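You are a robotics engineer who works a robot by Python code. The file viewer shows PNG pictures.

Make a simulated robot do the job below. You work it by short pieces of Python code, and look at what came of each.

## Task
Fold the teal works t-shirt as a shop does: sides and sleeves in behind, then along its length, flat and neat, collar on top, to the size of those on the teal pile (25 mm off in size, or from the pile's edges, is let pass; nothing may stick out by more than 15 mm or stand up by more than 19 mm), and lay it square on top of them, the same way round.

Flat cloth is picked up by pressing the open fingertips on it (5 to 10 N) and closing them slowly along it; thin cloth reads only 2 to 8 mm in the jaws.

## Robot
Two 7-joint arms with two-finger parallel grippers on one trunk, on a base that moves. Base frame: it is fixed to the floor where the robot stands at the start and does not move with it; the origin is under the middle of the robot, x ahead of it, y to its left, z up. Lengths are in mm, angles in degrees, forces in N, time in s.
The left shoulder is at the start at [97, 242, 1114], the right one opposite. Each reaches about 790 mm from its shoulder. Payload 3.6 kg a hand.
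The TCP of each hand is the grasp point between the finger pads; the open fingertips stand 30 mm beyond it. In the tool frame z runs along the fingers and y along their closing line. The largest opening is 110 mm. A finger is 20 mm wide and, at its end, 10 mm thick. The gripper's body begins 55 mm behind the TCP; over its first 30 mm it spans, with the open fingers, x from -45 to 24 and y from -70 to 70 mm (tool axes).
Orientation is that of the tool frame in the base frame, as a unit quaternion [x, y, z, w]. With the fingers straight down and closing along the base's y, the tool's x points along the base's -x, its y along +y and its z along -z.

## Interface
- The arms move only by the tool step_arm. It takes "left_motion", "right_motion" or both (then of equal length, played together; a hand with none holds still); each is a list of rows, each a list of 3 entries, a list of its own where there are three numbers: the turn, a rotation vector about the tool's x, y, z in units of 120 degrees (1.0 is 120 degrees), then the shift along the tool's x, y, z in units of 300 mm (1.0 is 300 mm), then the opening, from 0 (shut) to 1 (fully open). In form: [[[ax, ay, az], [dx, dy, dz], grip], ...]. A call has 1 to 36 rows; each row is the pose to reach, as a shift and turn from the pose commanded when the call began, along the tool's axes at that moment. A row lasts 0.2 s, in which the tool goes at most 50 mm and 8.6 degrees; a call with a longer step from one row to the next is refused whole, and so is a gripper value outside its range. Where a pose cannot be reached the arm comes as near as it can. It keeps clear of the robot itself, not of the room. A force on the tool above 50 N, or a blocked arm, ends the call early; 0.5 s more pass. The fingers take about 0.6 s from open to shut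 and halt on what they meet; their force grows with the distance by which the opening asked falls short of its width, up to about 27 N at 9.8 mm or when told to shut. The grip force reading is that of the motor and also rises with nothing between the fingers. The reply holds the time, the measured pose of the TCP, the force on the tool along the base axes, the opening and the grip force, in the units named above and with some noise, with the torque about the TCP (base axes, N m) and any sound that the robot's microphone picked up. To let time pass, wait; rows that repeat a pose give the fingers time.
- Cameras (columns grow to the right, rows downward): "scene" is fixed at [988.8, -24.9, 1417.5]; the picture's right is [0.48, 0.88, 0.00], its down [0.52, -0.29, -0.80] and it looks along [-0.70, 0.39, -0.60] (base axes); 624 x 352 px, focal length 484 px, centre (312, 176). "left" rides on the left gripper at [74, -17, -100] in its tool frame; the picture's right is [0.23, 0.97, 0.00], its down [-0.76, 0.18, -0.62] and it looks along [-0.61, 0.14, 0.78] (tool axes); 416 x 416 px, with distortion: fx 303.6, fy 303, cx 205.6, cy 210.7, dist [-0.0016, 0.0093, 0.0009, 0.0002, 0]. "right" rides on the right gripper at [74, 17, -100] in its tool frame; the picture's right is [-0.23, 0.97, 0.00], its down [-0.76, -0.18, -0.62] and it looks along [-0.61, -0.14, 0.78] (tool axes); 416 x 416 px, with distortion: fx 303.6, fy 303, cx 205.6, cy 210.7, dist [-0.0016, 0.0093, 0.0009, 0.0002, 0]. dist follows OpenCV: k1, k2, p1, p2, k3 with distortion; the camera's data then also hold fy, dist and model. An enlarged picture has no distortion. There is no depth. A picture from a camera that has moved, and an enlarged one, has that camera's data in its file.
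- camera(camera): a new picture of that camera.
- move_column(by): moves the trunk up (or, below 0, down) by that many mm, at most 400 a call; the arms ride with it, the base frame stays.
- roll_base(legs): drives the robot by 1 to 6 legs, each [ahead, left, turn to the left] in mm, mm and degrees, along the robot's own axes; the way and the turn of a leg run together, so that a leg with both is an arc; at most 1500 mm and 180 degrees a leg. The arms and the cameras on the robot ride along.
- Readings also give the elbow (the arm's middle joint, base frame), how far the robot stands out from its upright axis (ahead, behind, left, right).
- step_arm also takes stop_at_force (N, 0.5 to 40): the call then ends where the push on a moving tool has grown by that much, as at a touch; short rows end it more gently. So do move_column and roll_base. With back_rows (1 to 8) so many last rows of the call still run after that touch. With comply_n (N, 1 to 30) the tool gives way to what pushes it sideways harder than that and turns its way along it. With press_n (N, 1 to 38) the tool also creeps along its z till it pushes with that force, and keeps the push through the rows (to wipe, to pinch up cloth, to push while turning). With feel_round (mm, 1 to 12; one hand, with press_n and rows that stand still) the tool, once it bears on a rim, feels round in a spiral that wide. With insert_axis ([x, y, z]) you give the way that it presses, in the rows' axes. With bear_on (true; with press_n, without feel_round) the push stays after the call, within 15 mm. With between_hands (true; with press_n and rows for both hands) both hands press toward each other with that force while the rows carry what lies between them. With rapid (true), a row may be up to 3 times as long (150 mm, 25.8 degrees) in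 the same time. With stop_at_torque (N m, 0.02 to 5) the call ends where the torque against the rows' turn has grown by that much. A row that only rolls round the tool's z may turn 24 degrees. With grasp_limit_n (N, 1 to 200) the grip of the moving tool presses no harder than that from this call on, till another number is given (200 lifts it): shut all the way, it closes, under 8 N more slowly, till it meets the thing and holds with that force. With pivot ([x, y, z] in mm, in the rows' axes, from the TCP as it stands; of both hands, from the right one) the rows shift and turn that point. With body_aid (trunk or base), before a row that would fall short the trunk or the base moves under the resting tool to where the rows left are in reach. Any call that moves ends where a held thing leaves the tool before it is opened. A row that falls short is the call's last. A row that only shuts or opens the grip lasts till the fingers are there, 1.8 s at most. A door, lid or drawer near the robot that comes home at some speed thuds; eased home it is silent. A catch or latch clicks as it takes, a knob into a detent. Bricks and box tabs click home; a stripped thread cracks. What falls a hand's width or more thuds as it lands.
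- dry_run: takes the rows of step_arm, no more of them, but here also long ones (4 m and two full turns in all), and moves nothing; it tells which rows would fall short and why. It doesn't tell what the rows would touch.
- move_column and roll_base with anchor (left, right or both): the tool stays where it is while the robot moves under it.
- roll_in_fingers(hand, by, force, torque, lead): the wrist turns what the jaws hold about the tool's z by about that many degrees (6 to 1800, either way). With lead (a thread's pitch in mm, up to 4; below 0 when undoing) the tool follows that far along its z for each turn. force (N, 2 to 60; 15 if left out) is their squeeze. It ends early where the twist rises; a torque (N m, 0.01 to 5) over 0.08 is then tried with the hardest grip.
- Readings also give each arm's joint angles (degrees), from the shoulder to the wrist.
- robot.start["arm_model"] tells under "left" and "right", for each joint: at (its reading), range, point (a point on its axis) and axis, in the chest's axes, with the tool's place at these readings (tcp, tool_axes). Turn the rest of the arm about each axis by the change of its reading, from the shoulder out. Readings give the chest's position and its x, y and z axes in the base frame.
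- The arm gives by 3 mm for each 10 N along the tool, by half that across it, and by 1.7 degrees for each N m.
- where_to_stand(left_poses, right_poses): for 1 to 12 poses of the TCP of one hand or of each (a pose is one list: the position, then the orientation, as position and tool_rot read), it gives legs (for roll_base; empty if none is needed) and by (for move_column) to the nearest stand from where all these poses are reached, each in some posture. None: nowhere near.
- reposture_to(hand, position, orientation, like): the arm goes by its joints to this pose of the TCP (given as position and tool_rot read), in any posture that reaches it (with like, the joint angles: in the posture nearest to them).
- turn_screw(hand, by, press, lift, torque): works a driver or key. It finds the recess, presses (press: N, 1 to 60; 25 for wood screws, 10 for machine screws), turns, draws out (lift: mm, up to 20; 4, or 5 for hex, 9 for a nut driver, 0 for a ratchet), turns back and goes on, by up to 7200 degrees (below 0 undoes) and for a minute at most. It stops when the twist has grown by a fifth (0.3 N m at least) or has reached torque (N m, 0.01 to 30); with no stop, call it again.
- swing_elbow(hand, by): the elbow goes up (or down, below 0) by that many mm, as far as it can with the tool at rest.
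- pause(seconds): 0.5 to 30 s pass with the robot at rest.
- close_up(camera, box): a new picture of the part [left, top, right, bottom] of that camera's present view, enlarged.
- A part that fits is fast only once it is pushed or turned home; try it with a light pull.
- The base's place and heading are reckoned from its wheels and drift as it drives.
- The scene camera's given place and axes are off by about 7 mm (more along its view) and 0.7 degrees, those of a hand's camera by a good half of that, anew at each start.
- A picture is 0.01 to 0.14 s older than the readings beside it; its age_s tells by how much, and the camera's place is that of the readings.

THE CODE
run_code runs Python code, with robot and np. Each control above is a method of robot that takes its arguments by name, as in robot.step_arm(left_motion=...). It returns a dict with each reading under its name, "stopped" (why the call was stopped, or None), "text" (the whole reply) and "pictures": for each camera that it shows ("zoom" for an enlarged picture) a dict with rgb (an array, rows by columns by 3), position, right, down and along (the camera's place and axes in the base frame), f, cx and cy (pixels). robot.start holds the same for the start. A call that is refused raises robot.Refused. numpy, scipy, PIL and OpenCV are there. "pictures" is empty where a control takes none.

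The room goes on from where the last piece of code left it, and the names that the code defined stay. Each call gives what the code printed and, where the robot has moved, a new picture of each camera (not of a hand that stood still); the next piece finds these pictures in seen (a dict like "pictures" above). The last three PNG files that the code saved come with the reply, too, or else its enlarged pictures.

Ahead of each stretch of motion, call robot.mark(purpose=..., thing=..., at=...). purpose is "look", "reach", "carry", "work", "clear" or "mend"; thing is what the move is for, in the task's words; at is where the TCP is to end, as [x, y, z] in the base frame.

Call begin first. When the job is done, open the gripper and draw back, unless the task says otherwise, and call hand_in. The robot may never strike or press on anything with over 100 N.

Request:
begin()

```text
The code runs in /workdir/runs/start0.
t: 0.0
left_position: [338.5, 456.3, 1120.1]
left_tool_rot: [0.002, 1.0, -0.004, 0.003]
left_contact_force: [0.0, 0.0, 0.0]
left_moment: [0.0, 0.0, 0.0]
left_width: 110.2
left_grip_force: 0.0
left_joint angles: [32.5, 136.5, -16.3, 113.6, 164.1, -98.1, 34.9]
left_elbow: [47.9, 461.9, 1331.0]
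right_position: [281.3, 54.2, 1121.1]
right_tool_rot: [0.003, 1.0, -0.003, 0.003]
right_contact_force: [0.0, 0.0, 0.0]
right_moment: [0.0, 0.0, 0.0]
right_width: 110.2
right_grip_force: 0.1
right_joint angles: [131.2, 0.7, -74.1, 107.9, -97.2, 117.4, -106.4]
right_elbow: [366.8, -217.8, 1271.0]
trunk travel left (down, up): [-231.0, 532.0]
robot x, y, heading: [1.4, -0.5, -0.1]
stands out: [440.0, 270.0, 540.0, 300.0]
chest position: [78.5, 0.1, 1117.6]
chest axes: [[0.9762, 0.0, -0.2167], [0.0, 1.0, -0.0002], [0.2167, 0.0002, 0.9762]]
at 0 s; pictures: scene, right, left
```

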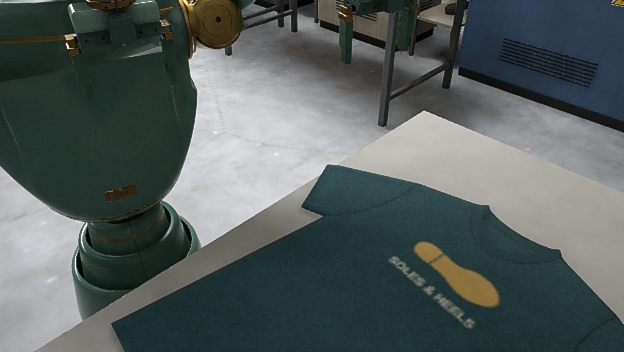

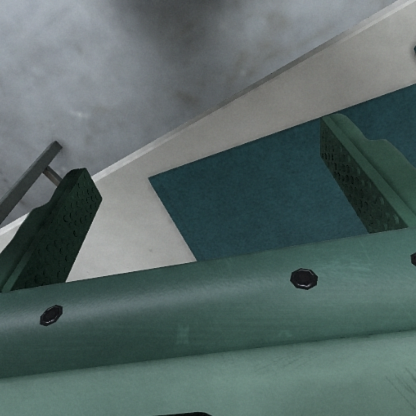

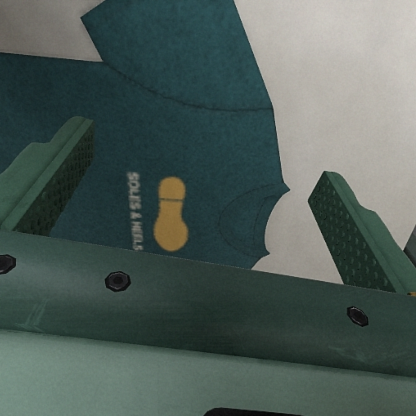

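```python
from PIL import Image
import cv2
print(robot.start.keys())
for k,p in robot.start['pictures'].items():
    print(k,{a:(b if a!='rgb' else b.shape) for a,b in p.items()})
print(robot.start['arm_model'])
print(robot.start['text'])
def save(p,name,s=2):
    im=Image.fromarray(p['rgb'] if isinstance(p,dict) else p); im=im.resize((int(im.width*s),int(im.height*s)),Image.LANCZOS); im.save(name)
for k,p in robot.start['pictures'].items(): save(p,k+'0.png',2)
```

```text
dict_keys(['stopped', 'text', 't', 'left_position', 'left_tool_rot', 'left_contact_force', 'left_moment', 'left_width', 'left_grip_force', 'left_joint angles', 'left_elbow', 'right_position', 'right_tool_rot', 'right_contact_force', 'right_moment', 'right_width', 'right_grip_force', 'right_joint angles', 'right_elbow', 'trunk travel left (down, up)', 'robot x, y, heading', 'stands out', 'chest position', 'chest axes', 'pictures', 'arm_model'])
scene {'position': array([ 988.8,  -24.9, 1417.5]), 'right': array([0.4832, 0.8755, 0.    ]), 'down': array([ 0.5219, -0.288 , -0.8029]), 'along': array([-0.703 ,  0.388 , -0.5961]), 'f': 484.4, 'cx': 312.0, 'cy': 176.0, 'age_s': 0.097, 'rgb': (352, 624, 3)}
right {'position': array([ 207.4,   72.3, 1221. ]), 'right': array([ 0.2337,  0.9723, -0.0059]), 'down': array([ 0.7564, -0.1779,  0.6294]), 'along': array([ 0.6109, -0.1515, -0.777 ]), 'f': 303.6, 'cx': 205.6, 'cy': 210.7, 'fy': 303.0, 'dist': array([-0.0016,  0.0093,  0.0009,  0.0002,  0.    ]), 'model': 'radial', 'age_s': 0.091, 'rgb': (416, 416, 3)}
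left {'position': array([ 263.3,  439.1, 1219.7]), 'right': array([-0.2237,  0.9747, -0.0107]), 'down': array([0.7592, 0.1811, 0.6253]), 'along': array([ 0.6113,  0.1317, -0.7804]), 'f': 303.6, 'cx': 205.6, 'cy': 210.7, 'fy': 303.0, 'dist': array([-0.0016,  0.0093,  0.0009,  0.0002,  0.    ]), 'model': 'radial', 'age_s': 0.105, 'rgb': (416, 416, 3)}
{'left': {'at': [32.51, 136.49, -16.35, 113.58, 164.05, -98.12, 34.86], 'range': [[-66.0, 170.0], [-23.0, 147.0], [-147.0, 147.0], [2.0, 144.0], [-164.0, 164.0], [-164.0, 164.0], [-172.0, 172.0]], 'point': [[19.4, 173.4, 0.2], [19.4, 241.5, 0.2], [-17.1, 305.9, 57.5], [-75.6, 462.2, 201.3], [16.1, 474.8, 229.0], [210.6, 457.5, 244.4], [222.8, 457.1, 190.8]], 'axis': [[0.0, -1.0, -0.0002], [0.8431, -0.0001, 0.5378], [0.39, -0.6884, -0.6116], [0.1179, 0.696, -0.7083], [-0.993, 0.0884, -0.0785], [-0.5967, -0.7048, 0.3835], [-0.2216, 0.0086, 0.9751]], 'slides': [False, False, False, False, False, False, False], 'tcp': [252.7, 455.9, 59.1], 'tool_axes': [[-0.9751, 0.0028, -0.2216], [0.0047, 1.0, -0.0077], [0.2216, -0.0086, -0.9751]]}, 'right': {'at': [131.25, 0.71, -74.08, 107.9, -97.24, 117.39, -106.38], 'range': [[-66.0, 170.0], [-23.0, 147.0], [-147.0, 147.0], [2.0, 144.0], [-164.0, 164.0], [-164.0, 164.0], [-172.0, 172.0]], 'point': [[19.5, -173.9, 0.1], [19.5, -242.0, 0.1], [89.8, -243.1, 61.9], [248.9, -217.8, 212.2], [231.9, -124.9, 232.5], [154.6, 55.1, 232.7], [166.8, 54.7, 179.1]], 'axis': [[0.0, -1.0, -0.0002], [0.6596, 0.0002, -0.7516], [0.7515, -0.0126, 0.6596], [-0.6369, -0.2744, 0.7205], [-0.3947, 0.9188, 0.0011], [-0.6968, 0.2459, -0.6738], [0.2226, -0.0063, -0.9749]], 'slides': [False, False, False, False, False, False, False], 'tcp': [196.9, 53.9, 47.5], 'tool_axes': [[-0.9749, 0.0059, -0.2227], [0.0071, 1.0, -0.0049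], [0.2226, -0.0063, -0.9749]]}}
t: 0.0
left_position: [338.5, 456.3, 1120.1]
left_tool_rot: [0.002, 1.0, -0.004, 0.003]
left_contact_force: [0.0, 0.0, 0.0]
left_moment: [0.0, 0.0, 0.0]
left_width: 110.2
left_grip_force: 0.0
left_joint angles: [32.5, 136.5, -16.3, 113.6, 164.1, -98.1, 34.9]
left_elbow: [47.9, 461.9, 1331.0]
right_position: [281.3, 54.2, 1121.1]
right_tool_rot: [0.003, 1.0, -0.003, 0.003]
right_contact_force: [0.0, 0.0, 0.0]
right_moment: [0.0, 0.0, 0.0]
right_width: 110.2
right_grip_force: 0.1
right_joint angles: [131.2, 0.7, -74.1, 107.9, -97.2, 117.4, -106.4]
right_elbow: [366.8, -217.8, 1271.0]
trunk travel left (down, up): [-231.0, 532.0]
robot x, y, heading: [1.4, -0.5, -0.1]
stands out: [440.0, 270.0, 540.0, 300.0]
chest position: [78.5, 0.1, 1117.6]
chest axes: [[0.9762, 0.0, -0.2167], [0.0, 1.0, -0.0002], [0.2167, 0.0002, 0.9762]]
at 0 s; pictures: scene0.png, right0.png, left0.png
```

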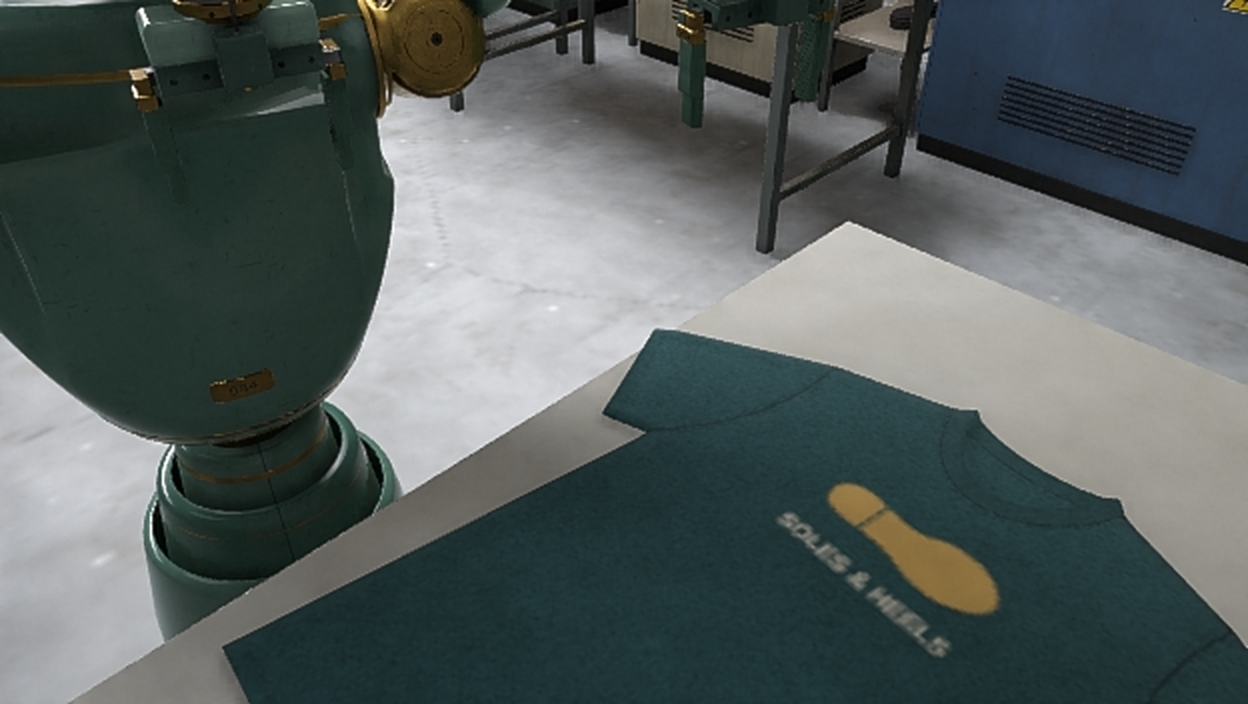

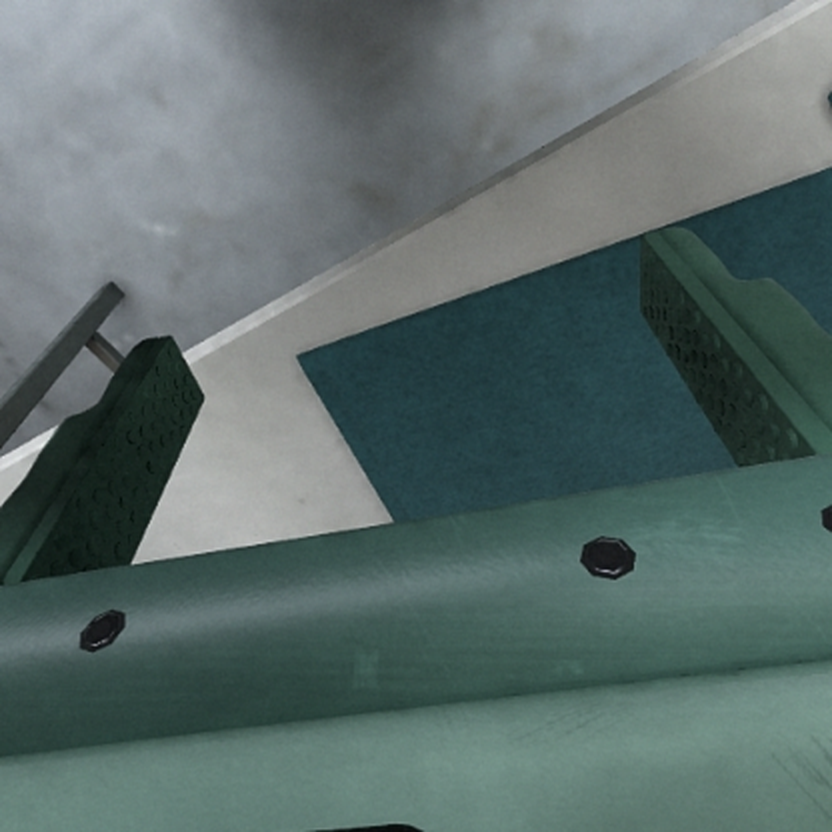

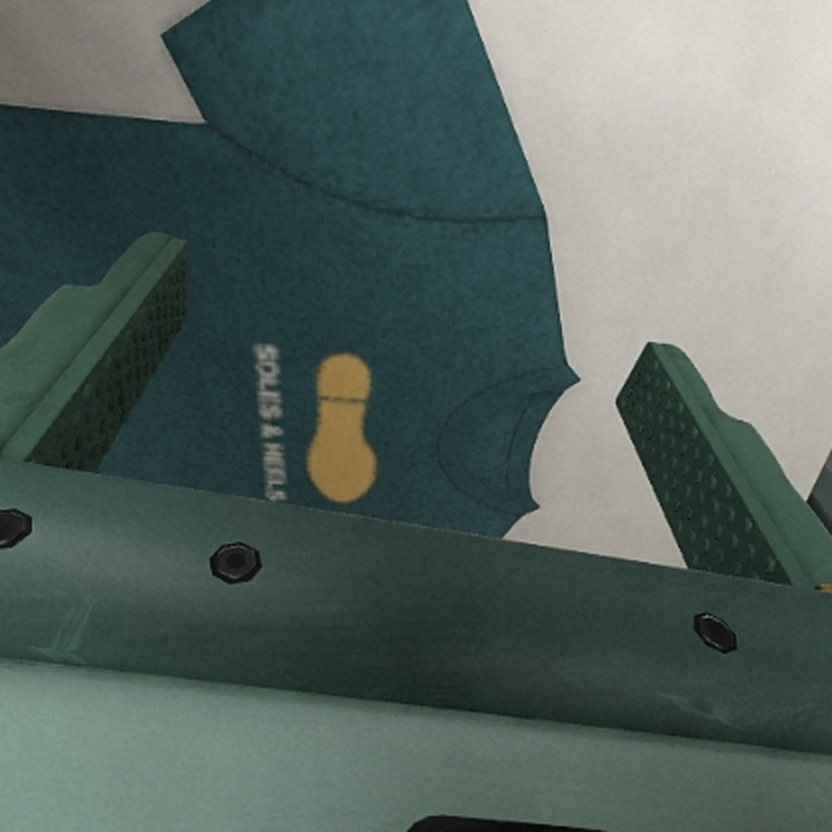

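```python
from scipy.spatial.transform import Rotation as R
def ray(p,u,v):
    if 'dist' in p and p.get('dist') is not None:
        K=np.array([[p['f'],0,p['cx']],[0,p.get('fy',p['f']),p['cy']],[0,0,1.]])
        x,y=cv2.undistortPoints(np.array([[[u,v]]],float),K,np.array(p['dist'],float))[0,0]
    else:
        x=(u-p['cx'])/p['f']; y=(v-p['cy'])/p.get('fy',p['f'])
    d=np.array(p['along'])+x*np.array(p['right'])+y*np.array(p['down'])
    return np.array(p['position'],float),d/np.linalg.norm(d)
def onz(p,u,v,z):
    o,d=ray(p,u,v); return o+d*(z-o[2])/d[2]
def tri(*obs):
    A=np.zeros((3,3));b=np.zeros(3);rs=[]
    for p,u,v in obs:
        o,d=ray(p,u,v);M=np.eye(3)-np.outer(d,d);A+=M;b+=M@o;rs.append((o,M))
    X=np.linalg.solve(A,b)
    return X.round(1),[round(float(np.linalg.norm(M@(X-o))),1) for o,M in rs]
def proj(p,X):
    X=np.atleast_2d(np.array(X,float))-np.array(p['position'])
    z=X@np.array(p['along']);x=X@np.array(p['right'])/z;y=X@np.array(p['down'])/z
    if p.get('dist') is not None:
        k1,k2,p1,p2,k3=p['dist'];r2=x*x+y*y;f=1+k1*r2+k2*r2*r2+k3*r2**3
        x,y=x*f+2*p1*x*y+p2*(r2+2*x*x),y*f+p1*(r2+2*y*y)+2*p2*x*y
    return np.stack([p['cx']+p['f']*x,p['cy']+p.get('fy',p['f'])*y],-1),z
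P0=robot.start['pictures'];S=P0['scene'];L=P0['left'];Rr=P0['right']
print(tri((S,111.5,323.5),(Rr,149,178)))
print(tri((S,302,206),(L,81,17.5)))
print(tri((S,322.5,216),(L,102,61)))
print(tri((S,488,205.5),(L,290,190)))
print(tri((S,560,250),(L,270,254)))
print(tri((S,418,184),(L,273,107)))
```

```text
(array([446. , -75.6, 807. ]), [5.8, 5.8])
(array([342. , 306.5, 805.8]), [2.9, 2.9])
(array([384.4, 329.2, 802.4]), [2.2, 2.2])
(array([514.6, 635.6, 800.6]), [1.4, 1.4])
(array([666.7, 656.5, 801.8]), [2.0, 2.0])
(array([390.6, 559.7, 798.2]), [0.4, 0.4])
at 0 s; pictures: none, as the robot has not moved
```

```python
from PIL import ImageDraw
def ortho(p,z,xr=(200,1100),yr=(-700,1000),s=0.6,mask=None):
    # picture: up = +x, left = +y
    W=int((yr[1]-yr[0])*s);H=int((xr[1]-xr[0])*s)
    yy=yr[1]-(np.arange(W)+.5)/s; xx=xr[1]-(np.arange(H)+.5)/s
    Y,X=np.meshgrid(yy,xx)
    uv,d=proj(p,np.stack([X.ravel(),Y.ravel(),np.full(X.size,z)],-1))
    uv[d<=1]=-1e4
    uv=np.clip(uv,-1e4,1e4).astype(np.float32).reshape(H,W,2)
    return cv2.remap(p['rgb'],uv[...,0],uv[...,1],cv2.INTER_CUBIC)
def grid(img,xr,yr,s,step=100,name=None,pts=None):
    im=Image.fromarray(img);d=ImageDraw.Draw(im,'RGBA')
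    for x in range(int(np.ceil(xr[0]/step)*step),int(xr[1])+1,step):
        v=(xr[1]-x)*s;d.line([(0,v),(im.width,v)],fill=(255,255,0,70));d.text((2,v),str(x),fill=(255,60,60))
    for y in range(int(np.ceil(yr[0]/step)*step),int(yr[1])+1,step):
        u=(yr[1]-y)*s;d.line([(u,0),(u,im.height)],fill=(255,255,0,70));d.text((u+2,2),str(y),fill=(255,60,60))
    if pts is not None:
        for q in pts:
            u=(yr[1]-q[1])*s;v=(xr[1]-q[0])*s;d.ellipse([u-3,v-3,u+3,v+3],outline=(255,0,255))
    if name: im.save(name)
    return im
def top(p,name,z=801,xr=(200,1100),yr=(-700,1000),s=0.7,step=100,pts=None):
    return grid(ortho(p,z,xr,yr,s),xr,yr,s,step,name,pts)
top(S,'a.png');top(L,'b.png');top(Rr,'c.png')
```

```text
at 0 s; pictures: a.png, b.png, c.png
```

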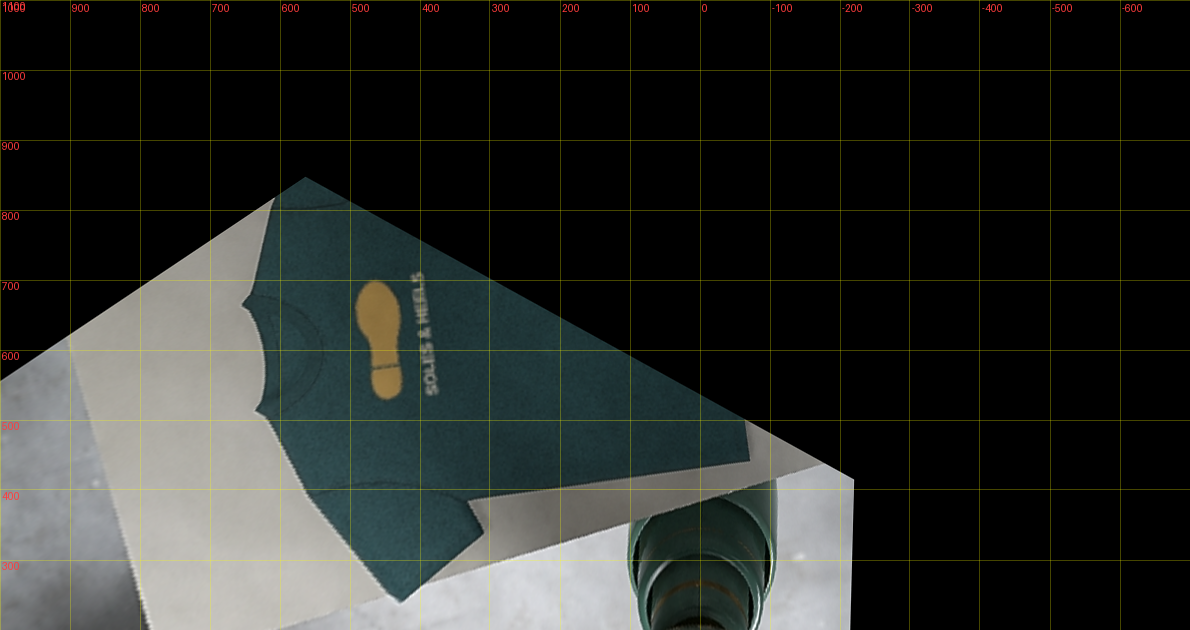

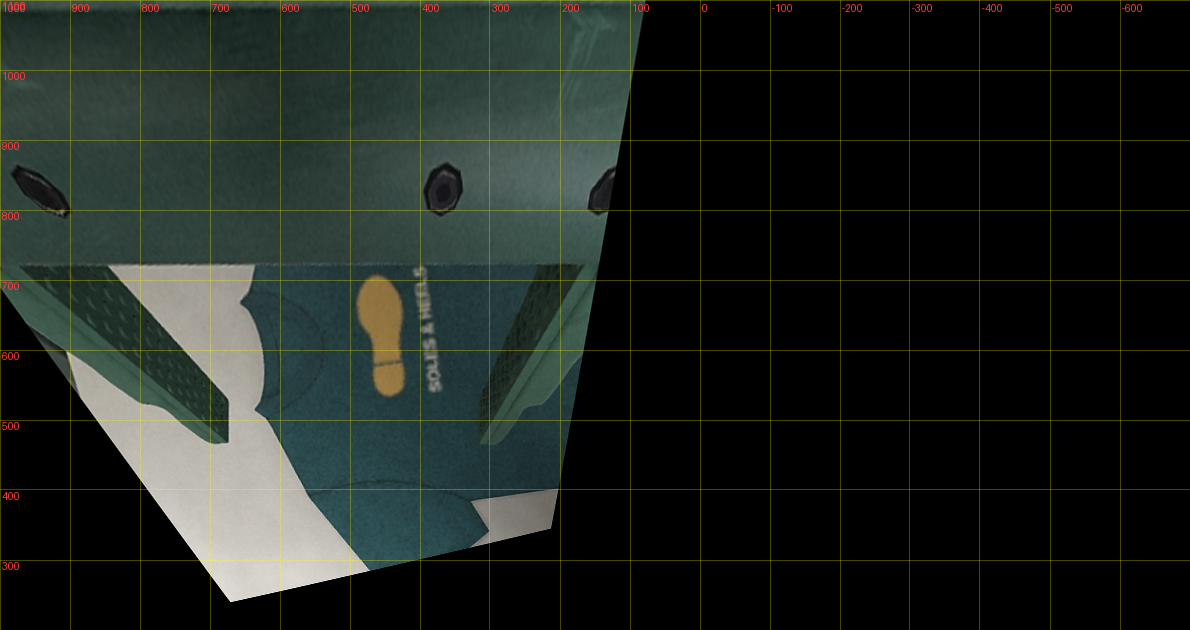

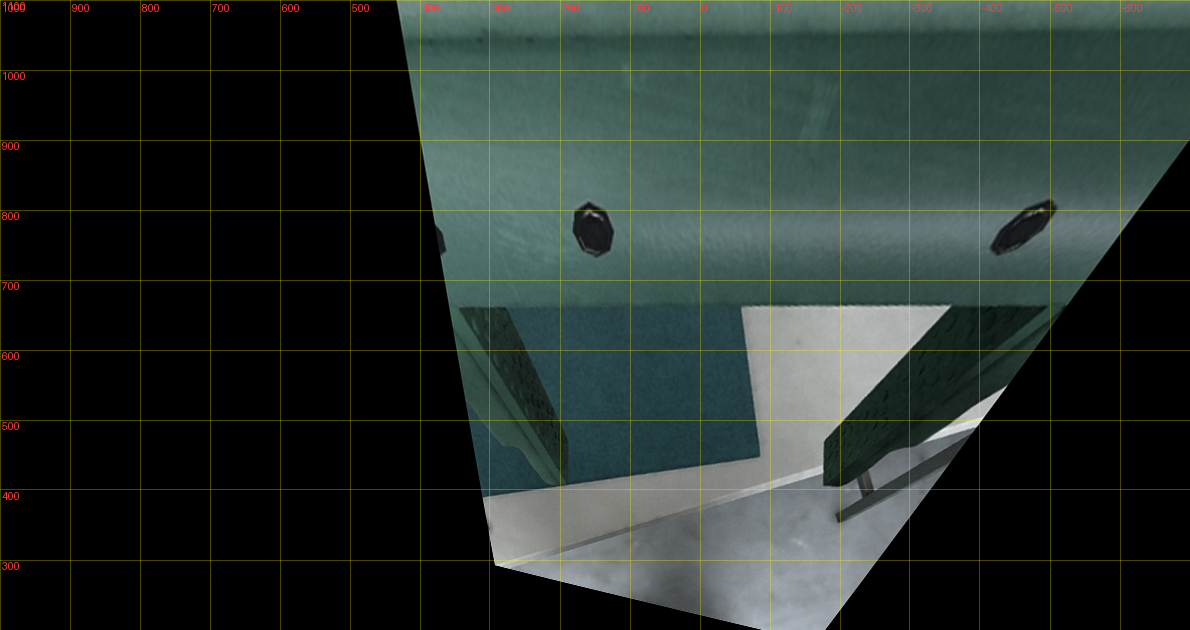

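```python
from scipy.spatial.transform import Slerp
last=dict(robot.start)
def upd(r):
    global last
    last={**last,**r}; return r
def pose(h): return np.array(last[h+'_position'],float),R.from_quat(last[h+'_tool_rot'])
DOWN=R.from_quat([0,1,0,0])
def ori(yaw=0,pitch=0,roll=0):
    # yaw about base z; pitch>0 : fingers lean toward the (yawed) +x ; roll>0: fingers lean toward (yawed) +y
    return R.from_euler('z',yaw,degrees=True)*R.from_euler('y',-pitch,degrees=True)*R.from_euler('x',roll,degrees=True)*DOWN
def torows(h,poses):
    p0,r0=pose(h);rows=[]
    for p,r,g in poses:
        rows.append([(np.degrees((r0.inv()*r).as_rotvec())/120).tolist(),(r0.inv().apply(np.array(p)-p0)/300).tolist(),float(np.clip(g,0,1))])
    return rows
def ease(n,a=0.25):
    t=np.linspace(0,1,1001);v=np.minimum(1,np.minimum(t,1-t)/a+0.12);s=np.concatenate([[0],np.cumsum((v[1:]+v[:-1])/2)]);s/=s[-1]
    return np.interp(np.arange(1,n+1)/n,t,s)
def line(h,p,r,g,n,g0=None):
    p0,r0=pose(h);sl=Slerp([0,1],R.concatenate([r0,r]))
    if g0 is None:g0=g
    return [(p0+(np.array(p)-p0)*s,sl(min(1,s)),g0+(g-g0)*s) for s in ease(n)]
def show(r,keys=('position','contact_force','width','grip_force')):
    print('t',r.get('t'),'stopped',r.get('stopped'))
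    for h in('left','right'): print(h,*[(k,r.get(h+'_'+k)) for k in keys])
lm=torows('left',line('left',[440,400,1330],ori(-8,6),1,9))
rm=torows('right',line('right',[420,-130,1330],ori(-12,8),1,9))
print(robot.dry_run(left_motion=lm,right_motion=rm)['text'])
```

```text
left hand would fall short: row 2, 3, 4, 5, 6, 7, 8, 9 (row 2: joint 5 at its end (1 is at the shoulder); short by 24.0 mm and 1.0 degrees; another posture of the arm reaches the last pose; with body_aid the robot looks for a place from which the rows are in reach)
at 0 s; pictures: scene
```

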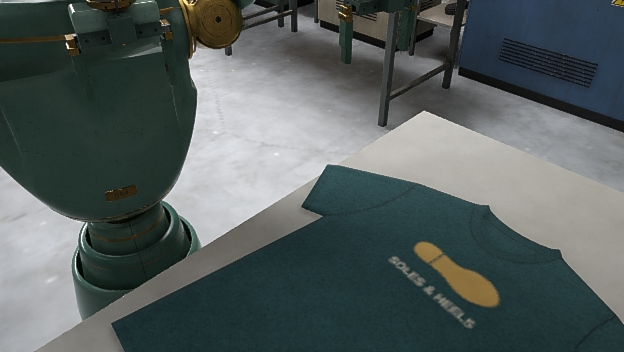

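```python
robot.mark(purpose='look',thing='teal pile',at=[420,-130,1330])
rm=torows('right',line('right',[420,-130,1330],ori(-10,10),1,9))
print(robot.dry_run(right_motion=rm)['text'])
r=upd(robot.step_arm(right_motion=rm));print(r['text'])
LK1=r['pictures']['right']
save(LK1,'a.png',2);top(LK1,'b.png',xr=(200,1500),yr=(-1200,600),s=0.6)
```

```text
every row is in reach
t: 2.4
left_position: [338.7, 455.9, 1120.2]
left_tool_rot: [0.002, 1.0, -0.004, 0.002]
left_contact_force: [-0.2, -0.2, 0.4]
left_moment: [0.03, -0.03, 0.01]
left_width: 110.2
left_grip_force: 0.0
left_joint angles: [32.4, 136.5, -16.3, 113.5, 164.1, -98.1, 34.9]
left_elbow: [48.9, 461.8, 1331.0]
right_position: [420.3, -130.8, 1330.2]
right_tool_rot: [0.087, 0.992, -0.006, 0.086]
right_contact_force: [-0.2, 0.1, 0.1]
right_moment: [-0.02, -0.02, 0.0]
right_width: 110.2
right_grip_force: 0.1
right_joint angles: [163.6, 22.3, -101.1, 75.5, -104.6, 145.3, -171.8]
right_elbow: [246.9, -333.9, 1372.9]
right joints allow a turn about the tool's z of: [350.0, 0.0]
trunk travel left (down, up): [-231.0, 532.0]
robot x, y, heading: [1.4, -0.5, -0.1]
stands out: [460.0, 270.0, 540.0, 410.0]
chest position: [78.4, -0.0, 1117.6]
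chest axes: [[0.9762, -0.0001, -0.2167], [0.0, 1.0, -0.0001], [0.2167, 0.0001, 0.9762]]
Traceback (most recent call last):
  File "code5", line 6, in <module>
    LK1=r['pictures']['right']
        ~~~~~~~~~~~~~^^^^^^^^^
KeyError: 'right'
at 2 s; pictures: scene, right
```

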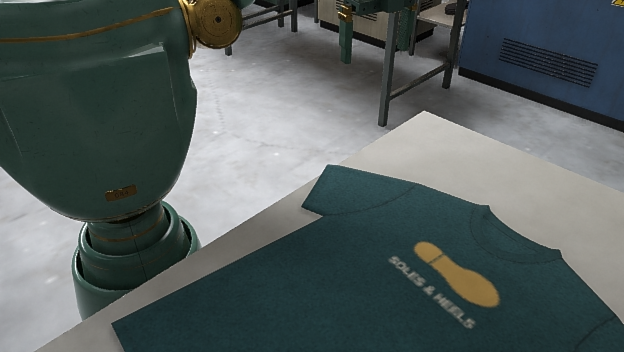

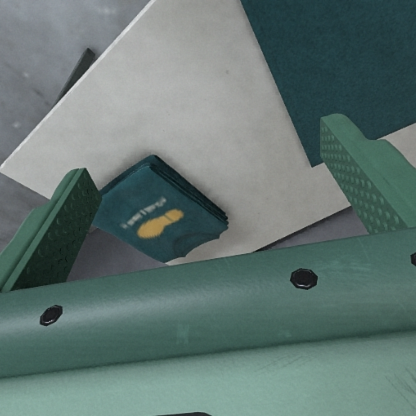

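```python
LK1=seen['right']
z=robot.close_up(camera='right',box=[85,135,245,295]);print(z['text']);Z1=z['pictures']['zoom'];print({a:(b if a!='rgb' else b.shape) for a,b in Z1.items()})
save(Z1,'a.png',1.5 if Z1['rgb'].shape[0]<700 else 1);top(LK1,'b.png',xr=(300,1500),yr=(-1000,600),s=0.7)
top(Z1,'c.png',z=840,xr=(700,1300),yr=(-700,-100),s=1.5,step=50)
```

```text
2.59 times; it has an f, cx and cy of its own
{'position': array([ 334.6,  -98.5, 1416.5]), 'right': array([0.3909, 0.9195, 0.0422]), 'down': array([ 0.6012, -0.2898,  0.7448]), 'along': array([ 0.697 , -0.2657, -0.6661]), 'f': 787.4, 'cx': 313.3, 'cy': 196.9, 'age_s': 0.109, 'rgb': (416, 416, 3)}
at 2 s; pictures: a.png, b.png, c.png
```

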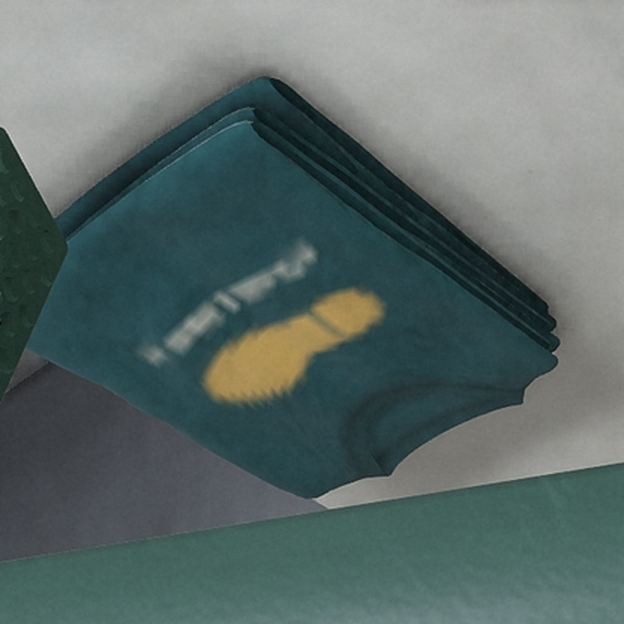

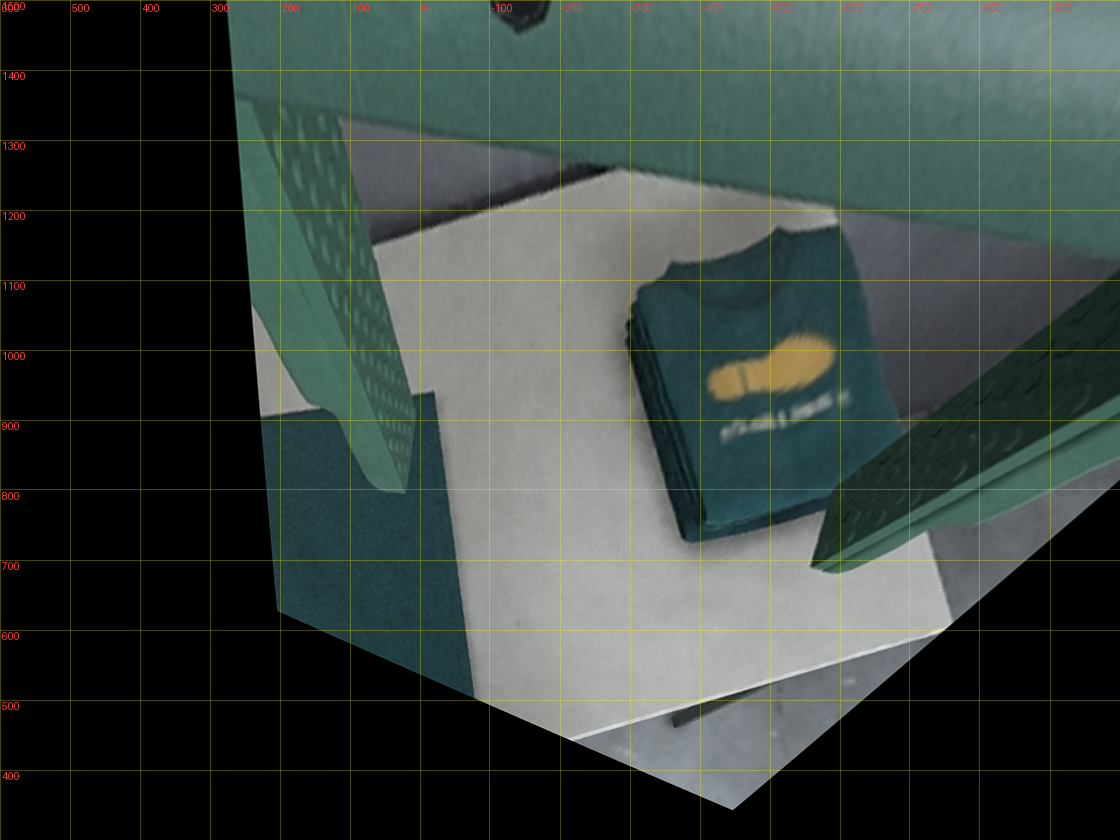

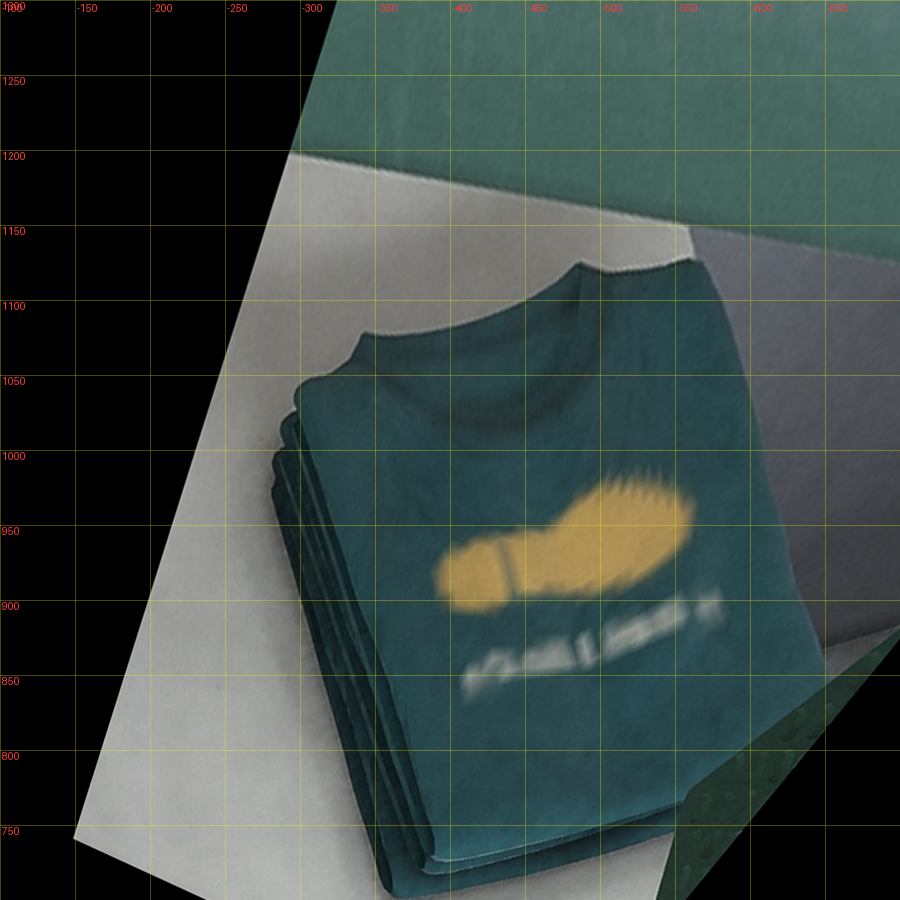

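```python
from scipy.optimize import least_squares
AM=robot.start['arm_model']
def fk(h,q,full=False):
    m=AM[h];Rm=np.eye(3);t=np.zeros(3);pts=[]
    for i in range(7):
        a=np.array(m['axis'][i]);a=a/np.linalg.norm(a);p=np.array(m['point'][i])
        pts.append(Rm@p+t)
        Ri=R.from_rotvec(a*np.radians(q[i]-m['at'][i])).as_matrix()
        t=Rm@(p-Ri@p)+t;Rm=Rm@Ri
    P=Rm@np.array(m['tcp'])+t;A=Rm@np.array(m['tool_axes']).T
    return (P,A,np.array(pts)) if full else (P,A)
def chest(): return np.array(last['chest position']),np.array(last['chest axes']).T
cp,cA=chest()
for h in('left','right'):
    P,A,pts=fk(h,last[h+'_joint angles'],True);print(cp+cA@P,last[h+'_position'],R.from_matrix(cA@A).as_quat().round(3),last[h+'_tool_rot'],cp+cA@pts[3],last[h+'_elbow'])
TH=16.1
def T2B(u,v,z=0):
    c,s=np.cos(np.radians(TH)),np.sin(np.radians(TH));return np.array([c*u-s*v,s*u+c*v,z])
def B2T(p):
    c,s=np.cos(np.radians(TH)),np.sin(np.radians(TH));return np.array([c*p[0]+s*p[1],-s*p[0]+c*p[1],p[2] if len(p)>2 else 0])
# sharper looks at outline points
zs=[robot.close_up(camera='scene',box=b)['pictures']['zoom'] for b in ([280,130,480,242],[440,180,624,284])]
save(zs[0],'a.png',1.5);save(zs[1],'b.png',1.5)
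zl=robot.close_up(camera='left',box=[190,150,330,290])['pictures']['zoom'];save(zl,'c.png',2)
for n,(p,u,v) in dict(hemN=(Rr,149,178),hemN_s=(S,111.5,323.5),hemF=(LK1,311,167),cuffLo=(S,302,206),cuffHi=(S,328,164.5),pit=(S,322.5,216),pitL=(L,102,61),colN=(S,488,205.5),colNL=(L,290,190),colF=(S,560,250),colFL=(L,270,254),shN=(L,273,107),tabL=(S,424,110.5),tabN=(S,35,351),tabR=(LK1,0,170),tabN2=(LK1,152,0)).items():
    print(n,B2T(onz(p,u,v,801)).round(0))
```

```text
[ 338.25971015  455.85407134 1120.53478937] [338.7, 455.9, 1120.2] [ 0.001  1.    -0.005  0.002] [0.002, 1.0, -0.004, 0.002] [  48.62531446  462.17140662 1330.59384166] [48.9, 461.8, 1331.0]
[ 419.10787419 -130.59871528 1330.48804996] [420.3, -130.8, 1330.2] [ 0.087  0.992 -0.006  0.087] [0.087, 0.992, -0.006, 0.086] [ 247.02457407 -333.88856465 1373.05931679] [246.9, -333.9, 1372.9]
hemN [ 408. -205.  801.]
hemN_s [ 406. -191.  801.]
hemF [ 897. -281.  801.]
cuffLo [412. 205. 801.]
cuffHi [351. 344. 801.]
pit [461. 212. 801.]
pitL [459. 208. 801.]
colN [670. 466. 801.]
colNL [672. 469. 801.]
colF [822. 444. 801.]
colFL [826. 448. 801.]
shN [530. 429. 801.]
tabL [360. 699. 801.]
tabN [ 373. -290.  801.]
tabR [ 373. -894.  801.]
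tabN2 [ 366. -330.  801.]
at 2 s; pictures: a.png, b.png, c.png
```

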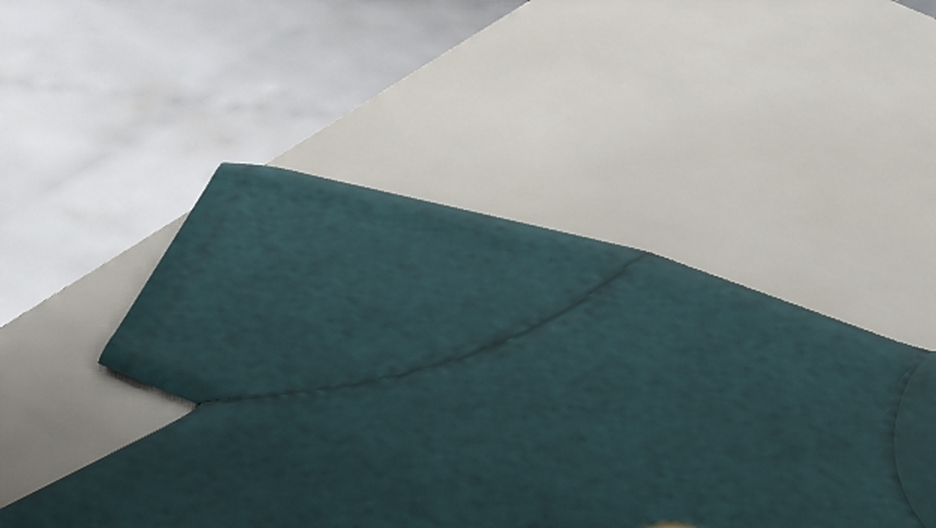

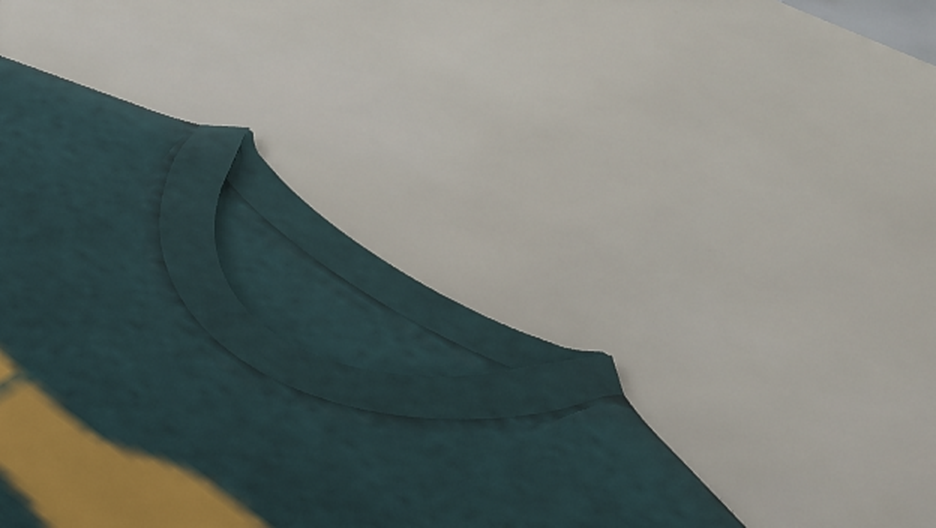

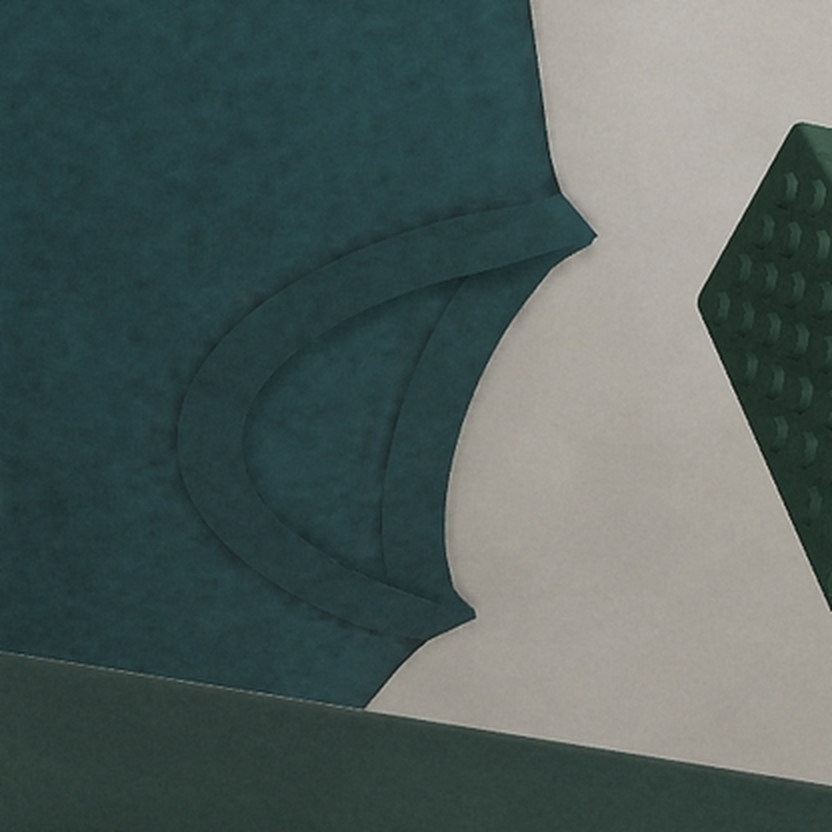

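```python
import time
def mkfk(h):
    m=AM[h];ax=np.array(m['axis']);ax/=np.linalg.norm(ax,axis=1)[:,None];pt=np.array(m['point']);at=np.array(m['at']);tcp=np.array(m['tcp']);ta=R.from_matrix(np.array(m['tool_axes']).T).as_matrix()
    K=[np.array([[0,-a[2],a[1]],[a[2],0,-a[0]],[-a[1],a[0],0]]) for a in ax];K2=[k@k for k in K]
    def f(q):
        Rm=np.eye(3);t=np.zeros(3);ps=np.zeros((7,3));as_=np.zeros((7,3));d=np.radians(np.array(q)-at)
        for i in range(7):
            ps[i]=Rm@pt[i]+t;as_[i]=Rm@ax[i]
            Ri=np.eye(3)+np.sin(d[i])*K[i]+(1-np.cos(d[i]))*K2[i]
            t=Rm@(pt[i]-Ri@pt[i])+t;Rm=Rm@Ri
        P=Rm@tcp+t
        J=np.vstack([np.cross(as_,P-ps).T,as_.T*200])
        return P,Rm@ta,ps,J
    return f
FK={h:mkfk(h) for h in AM};LIM=np.array(AM['left']['range'])
CP0=np.array([77.1,0,1117.6]);CA0=R.from_euler('y',12.52,degrees=True).as_matrix()
def ik(h,p,r,q0,it=60,center=0.0,cp=CP0,cA=CA0):
    # p, r in the robot's own frame
    pc=cA.T@(np.array(p)-cp);Ac=cA.T@r.as_matrix();q=np.array(q0,float)
    for k in range(it):
        P,A,ps,J=FK[h](q);e=np.concatenate([pc-P,200*R.from_matrix(Ac@A.T).as_rotvec()])
        if np.linalg.norm(e)<0.2 and center==0:break
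        n=np.linalg.norm(e);e=e*min(1,80/max(n,1e-9))
        w=np.ones(7)
        for _ in range(2):
            Jw=J*w;Ji=Jw.T@np.linalg.inv(Jw@Jw.T+25*np.eye(6));dq=np.degrees(Ji@e)
            if center and k<it-8:
                x=(q-LIM.mean(1))/(np.ptp(LIM,axis=1)/2);dq+=(np.eye(7)-Ji@Jw)@(-center*x**5*8)*w
            bad=((q<=LIM[:,0]+.01)&(dq<0))|((q>=LIM[:,1]-.01)&(dq>0))
            if not bad.any():break
            w[bad]=0
        q=np.clip(q+dq,LIM[:,0],LIM[:,1])
    P,A,ps,J=FK[h](q);e=np.concatenate([pc-P,200*R.from_matrix(Ac@A.T).as_rotvec()])
    return q,np.linalg.norm(e),cp+cA@ps[3]
def marg(q): return np.minimum(q-LIM[:,0],LIM[:,1]-q).min()
rng=np.random.default_rng(0)
def sols(h,p,r,n=25):
    out=[]
    for i in range(n):
        q,e,el=ik(h,p,r,rng.uniform(LIM[:,0],LIM[:,1]),it=90,center=1)
        if e<1 and not any(np.abs(q-o[0]).max()<25 for o in out): out.append((q,el))
    return sorted(out,key=lambda o:-marg(o[0]))
t0=time.time()
for h,y,yaws in(('left',307,(-90,90)),('right',-307,(90,-90))):
    for yaw in yaws:
        print(h,yaw)
        for q,el in sols(h,[450,y,832],ori(yaw)): print('  ',q.round(0),el.round(0),round(marg(q)))
print(time.time()-t0)
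def P7(p,r): return [*map(float,p),*map(float,r.as_quat())]
print(robot.where_to_stand(left_poses=[P7(T2B(800,418,832),ori(TH-90))],right_poses=[P7(T2B(800,-196,832),ori(TH+90))])['text'])
```

```text
left -90
   [  88.   65.  -90.  115. -131.   97.  112.] [ 251.  511. 1073.] 29
   [  71.   63.  -69.  115.  109. -108.   -6.] [ 242.  508. 1036.] 29
   [-47. 130.  30. 115. 111. -60. -21.] [ 292.  470. 1201.] 17
   [-46. 131.  29. 115. -99.  58. 128.] [ 294.  466. 1207.] 16
left 90
   [  95.   64.  -98.  115. -127.   93.  -66.] [ 255.  510. 1088.] 29
   [-42. 137.  22. 115. 114. -51. 155.] [ 302.  448. 1227.] 10
   [ 95.  64. -99. 115. 108. -93. 170.] [ 255.  510. 1088.] 2
right 90
   [  70.   63.  -68.  115.  109. -108.   -6.] [ 242. -508. 1034.] 29
   [-47. 130.  31. 115. 111. -60. -21.] [ 292. -470. 1201.] 17
   [-46. 132.  29. 115. -99.  58. 128.] [ 294. -466. 1207.] 15
   [ 37.  41. -19. 115. 158. 164.  50.] [ 221. -437.  903.] 0
right -90
   [  96.   64.  -99.  115. -127.   92.  -65.] [ 256. -511. 1090.] 29
   [-45. 132.  28. 115. -98.  56. -52.] [ 296. -463. 1211.] 15
   [-42. 137.  22. 115. 114. -51. 155.] [ 303. -448. 1227.] 10
   [  40.   47.  -27.  115.  117. -146. -172.] [ 223. -461.  929.] 0
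2.5989573001861572
legs: [[225.0, 75.0, 0.0], [0.0, 0.0, 15.0]]
by: 0.0
at 2 s; pictures: scene
```

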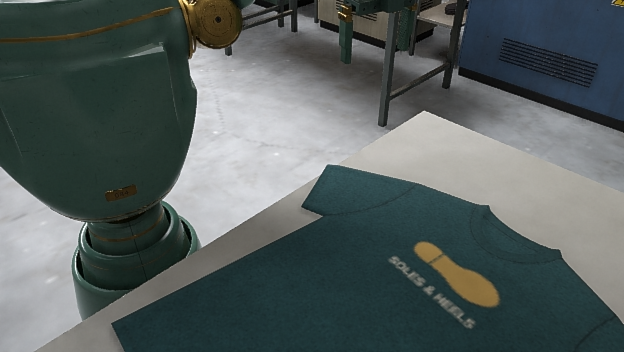

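```python
def leg_to(x,y,hd):
    bx,by,bh=last['robot x, y, heading'];dh=hd-bh
    d=R.from_euler('z',-(bh+dh/2),degrees=True).apply([x-bx,y-by,0]);a=np.radians(dh)/2
    k=1 if abs(a)<1e-6 else a/np.sin(a)
    return [float(d[0]*k),float(d[1]*k),float(dh)]
tg=T2B(135,111);lg=leg_to(tg[0],tg[1],TH);print(tg,lg)
robot.mark(purpose='reach',thing='teal t-shirt',at=(tg+T2B(338,456,1120)).round().tolist())
r=upd(robot.roll_base(legs=[lg]));print(r['text'])
```

```text
[ 98.92325929 144.08396431   0.        ] [117.08599118758018, 130.0369881522731, 16.200000000000003]
t: 4.8
left_position: [294.3, 679.7, 1120.3]
left_tool_rot: [-0.142, 0.99, -0.004, 0.002]
left_contact_force: [0.1, -0.2, -0.1]
left_moment: [0.03, 0.01, 0.01]
left_width: 110.2
left_grip_force: 0.0
left_joint angles: [32.4, 136.5, -16.3, 113.5, 164.1, -98.1, 34.9]
left_elbow: [13.9, 604.0, 1331.0]
right_position: [537.9, 140.6, 1329.7]
right_tool_rot: [-0.055, 0.995, 0.006, 0.086]
right_contact_force: [0.0, 0.1, 0.3]
right_moment: [-0.01, 0.01, -0.01]
right_width: 110.2
right_grip_force: 0.1
right_joint angles: [163.5, 22.3, -101.1, 75.5, -104.6, 145.2, -171.7]
right_elbow: [430.0, -103.0, 1372.9]
trunk travel left (down, up): [-231.0, 532.0]
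robot x, y, heading: [98.8, 149.0, 16.3]
stands out: [460.0, 310.0, 540.0, 410.0]
chest position: [173.7, 169.0, 1117.7]
chest axes: [[0.9363, 0.2763, -0.2166], [-0.283, 0.9591, 0.0001], [0.2078, 0.0612, 0.9762]]
at 5 s; pictures: scene, right, left
```

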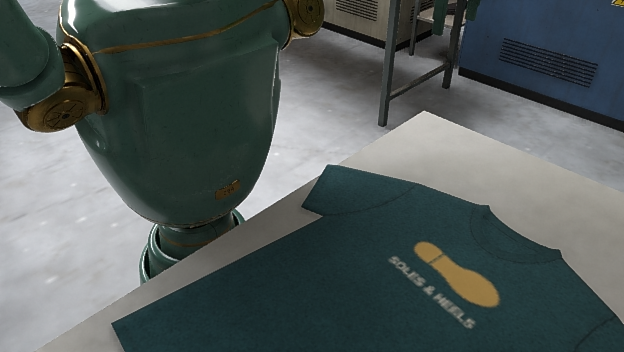

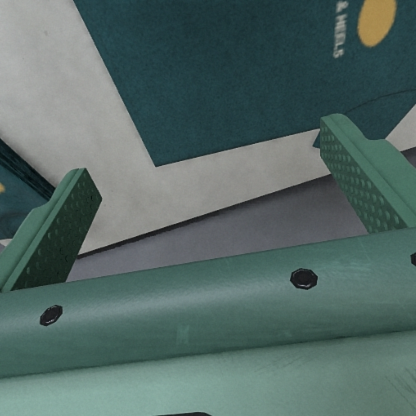

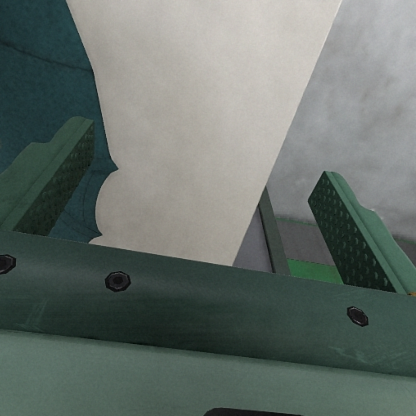

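```python
RT=R.from_euler('z',TH,degrees=True)
def camT(p):
    q=dict(p)
    for k in('position','right','down','along'): q[k]=RT.inv().apply(np.array(p[k],float))
    return q
def topT(p,name,z=801,ur=(300,1150),vr=(-400,700),s=1.0,step=100,pts=None,gain=1.0):
    im=ortho(camT(p),z,ur,vr,s)
    if gain!=1: im=(255*(im/255.)**(1/gain)).astype(np.uint8)
    return grid(im,ur,vr,s,step,name,pts)
def oT(yaw=0,pitch=0,roll=0): return RT*ori(yaw,pitch,roll)
def posT(h): return B2T(last[h+'_position'])
def pxT(p,u,v,z=801): return B2T(onz(p,u,v,z)).round(1)
V2=dict(seen)
topT(V2['right'],'a.png');topT(V2['left'],'b.png');topT(V2['scene'],'c.png')
print('hemF',pxT(V2['right'],156,167),'colN',pxT(V2['left'],120,168),'colF',pxT(V2['left'],103,236))
O=np.array([652,-240.]);ang=7.7;eb=np.array([np.sin(np.radians(ang)),np.cos(np.radians(ang))]);ea=np.array([eb[1],-eb[0]])
def SH(a,b): return O+a*ea+b*eb
pR=SH(-142,25);pL=SH(-142,645);print(pR,pL)
lm=torows('left',line('left',T2B(*pL,960),oT(-90-ang),0.45,16,1))
rm=torows('right',line('right',T2B(*pR,960),oT(-90-ang),0.45,16,1))
print(robot.dry_run(left_motion=lm,right_motion=rm)['text'])
```

```text
hemF [ 903.2 -276.   801. ] colN [670.7 474.2 801. ] colF [830.  451.3 801. ]
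[ 514.63004028 -196.19938168] [597.70147524 418.21020215]
every row is in reach
at 5 s; pictures: scene, a.png, b.png, c.png
```

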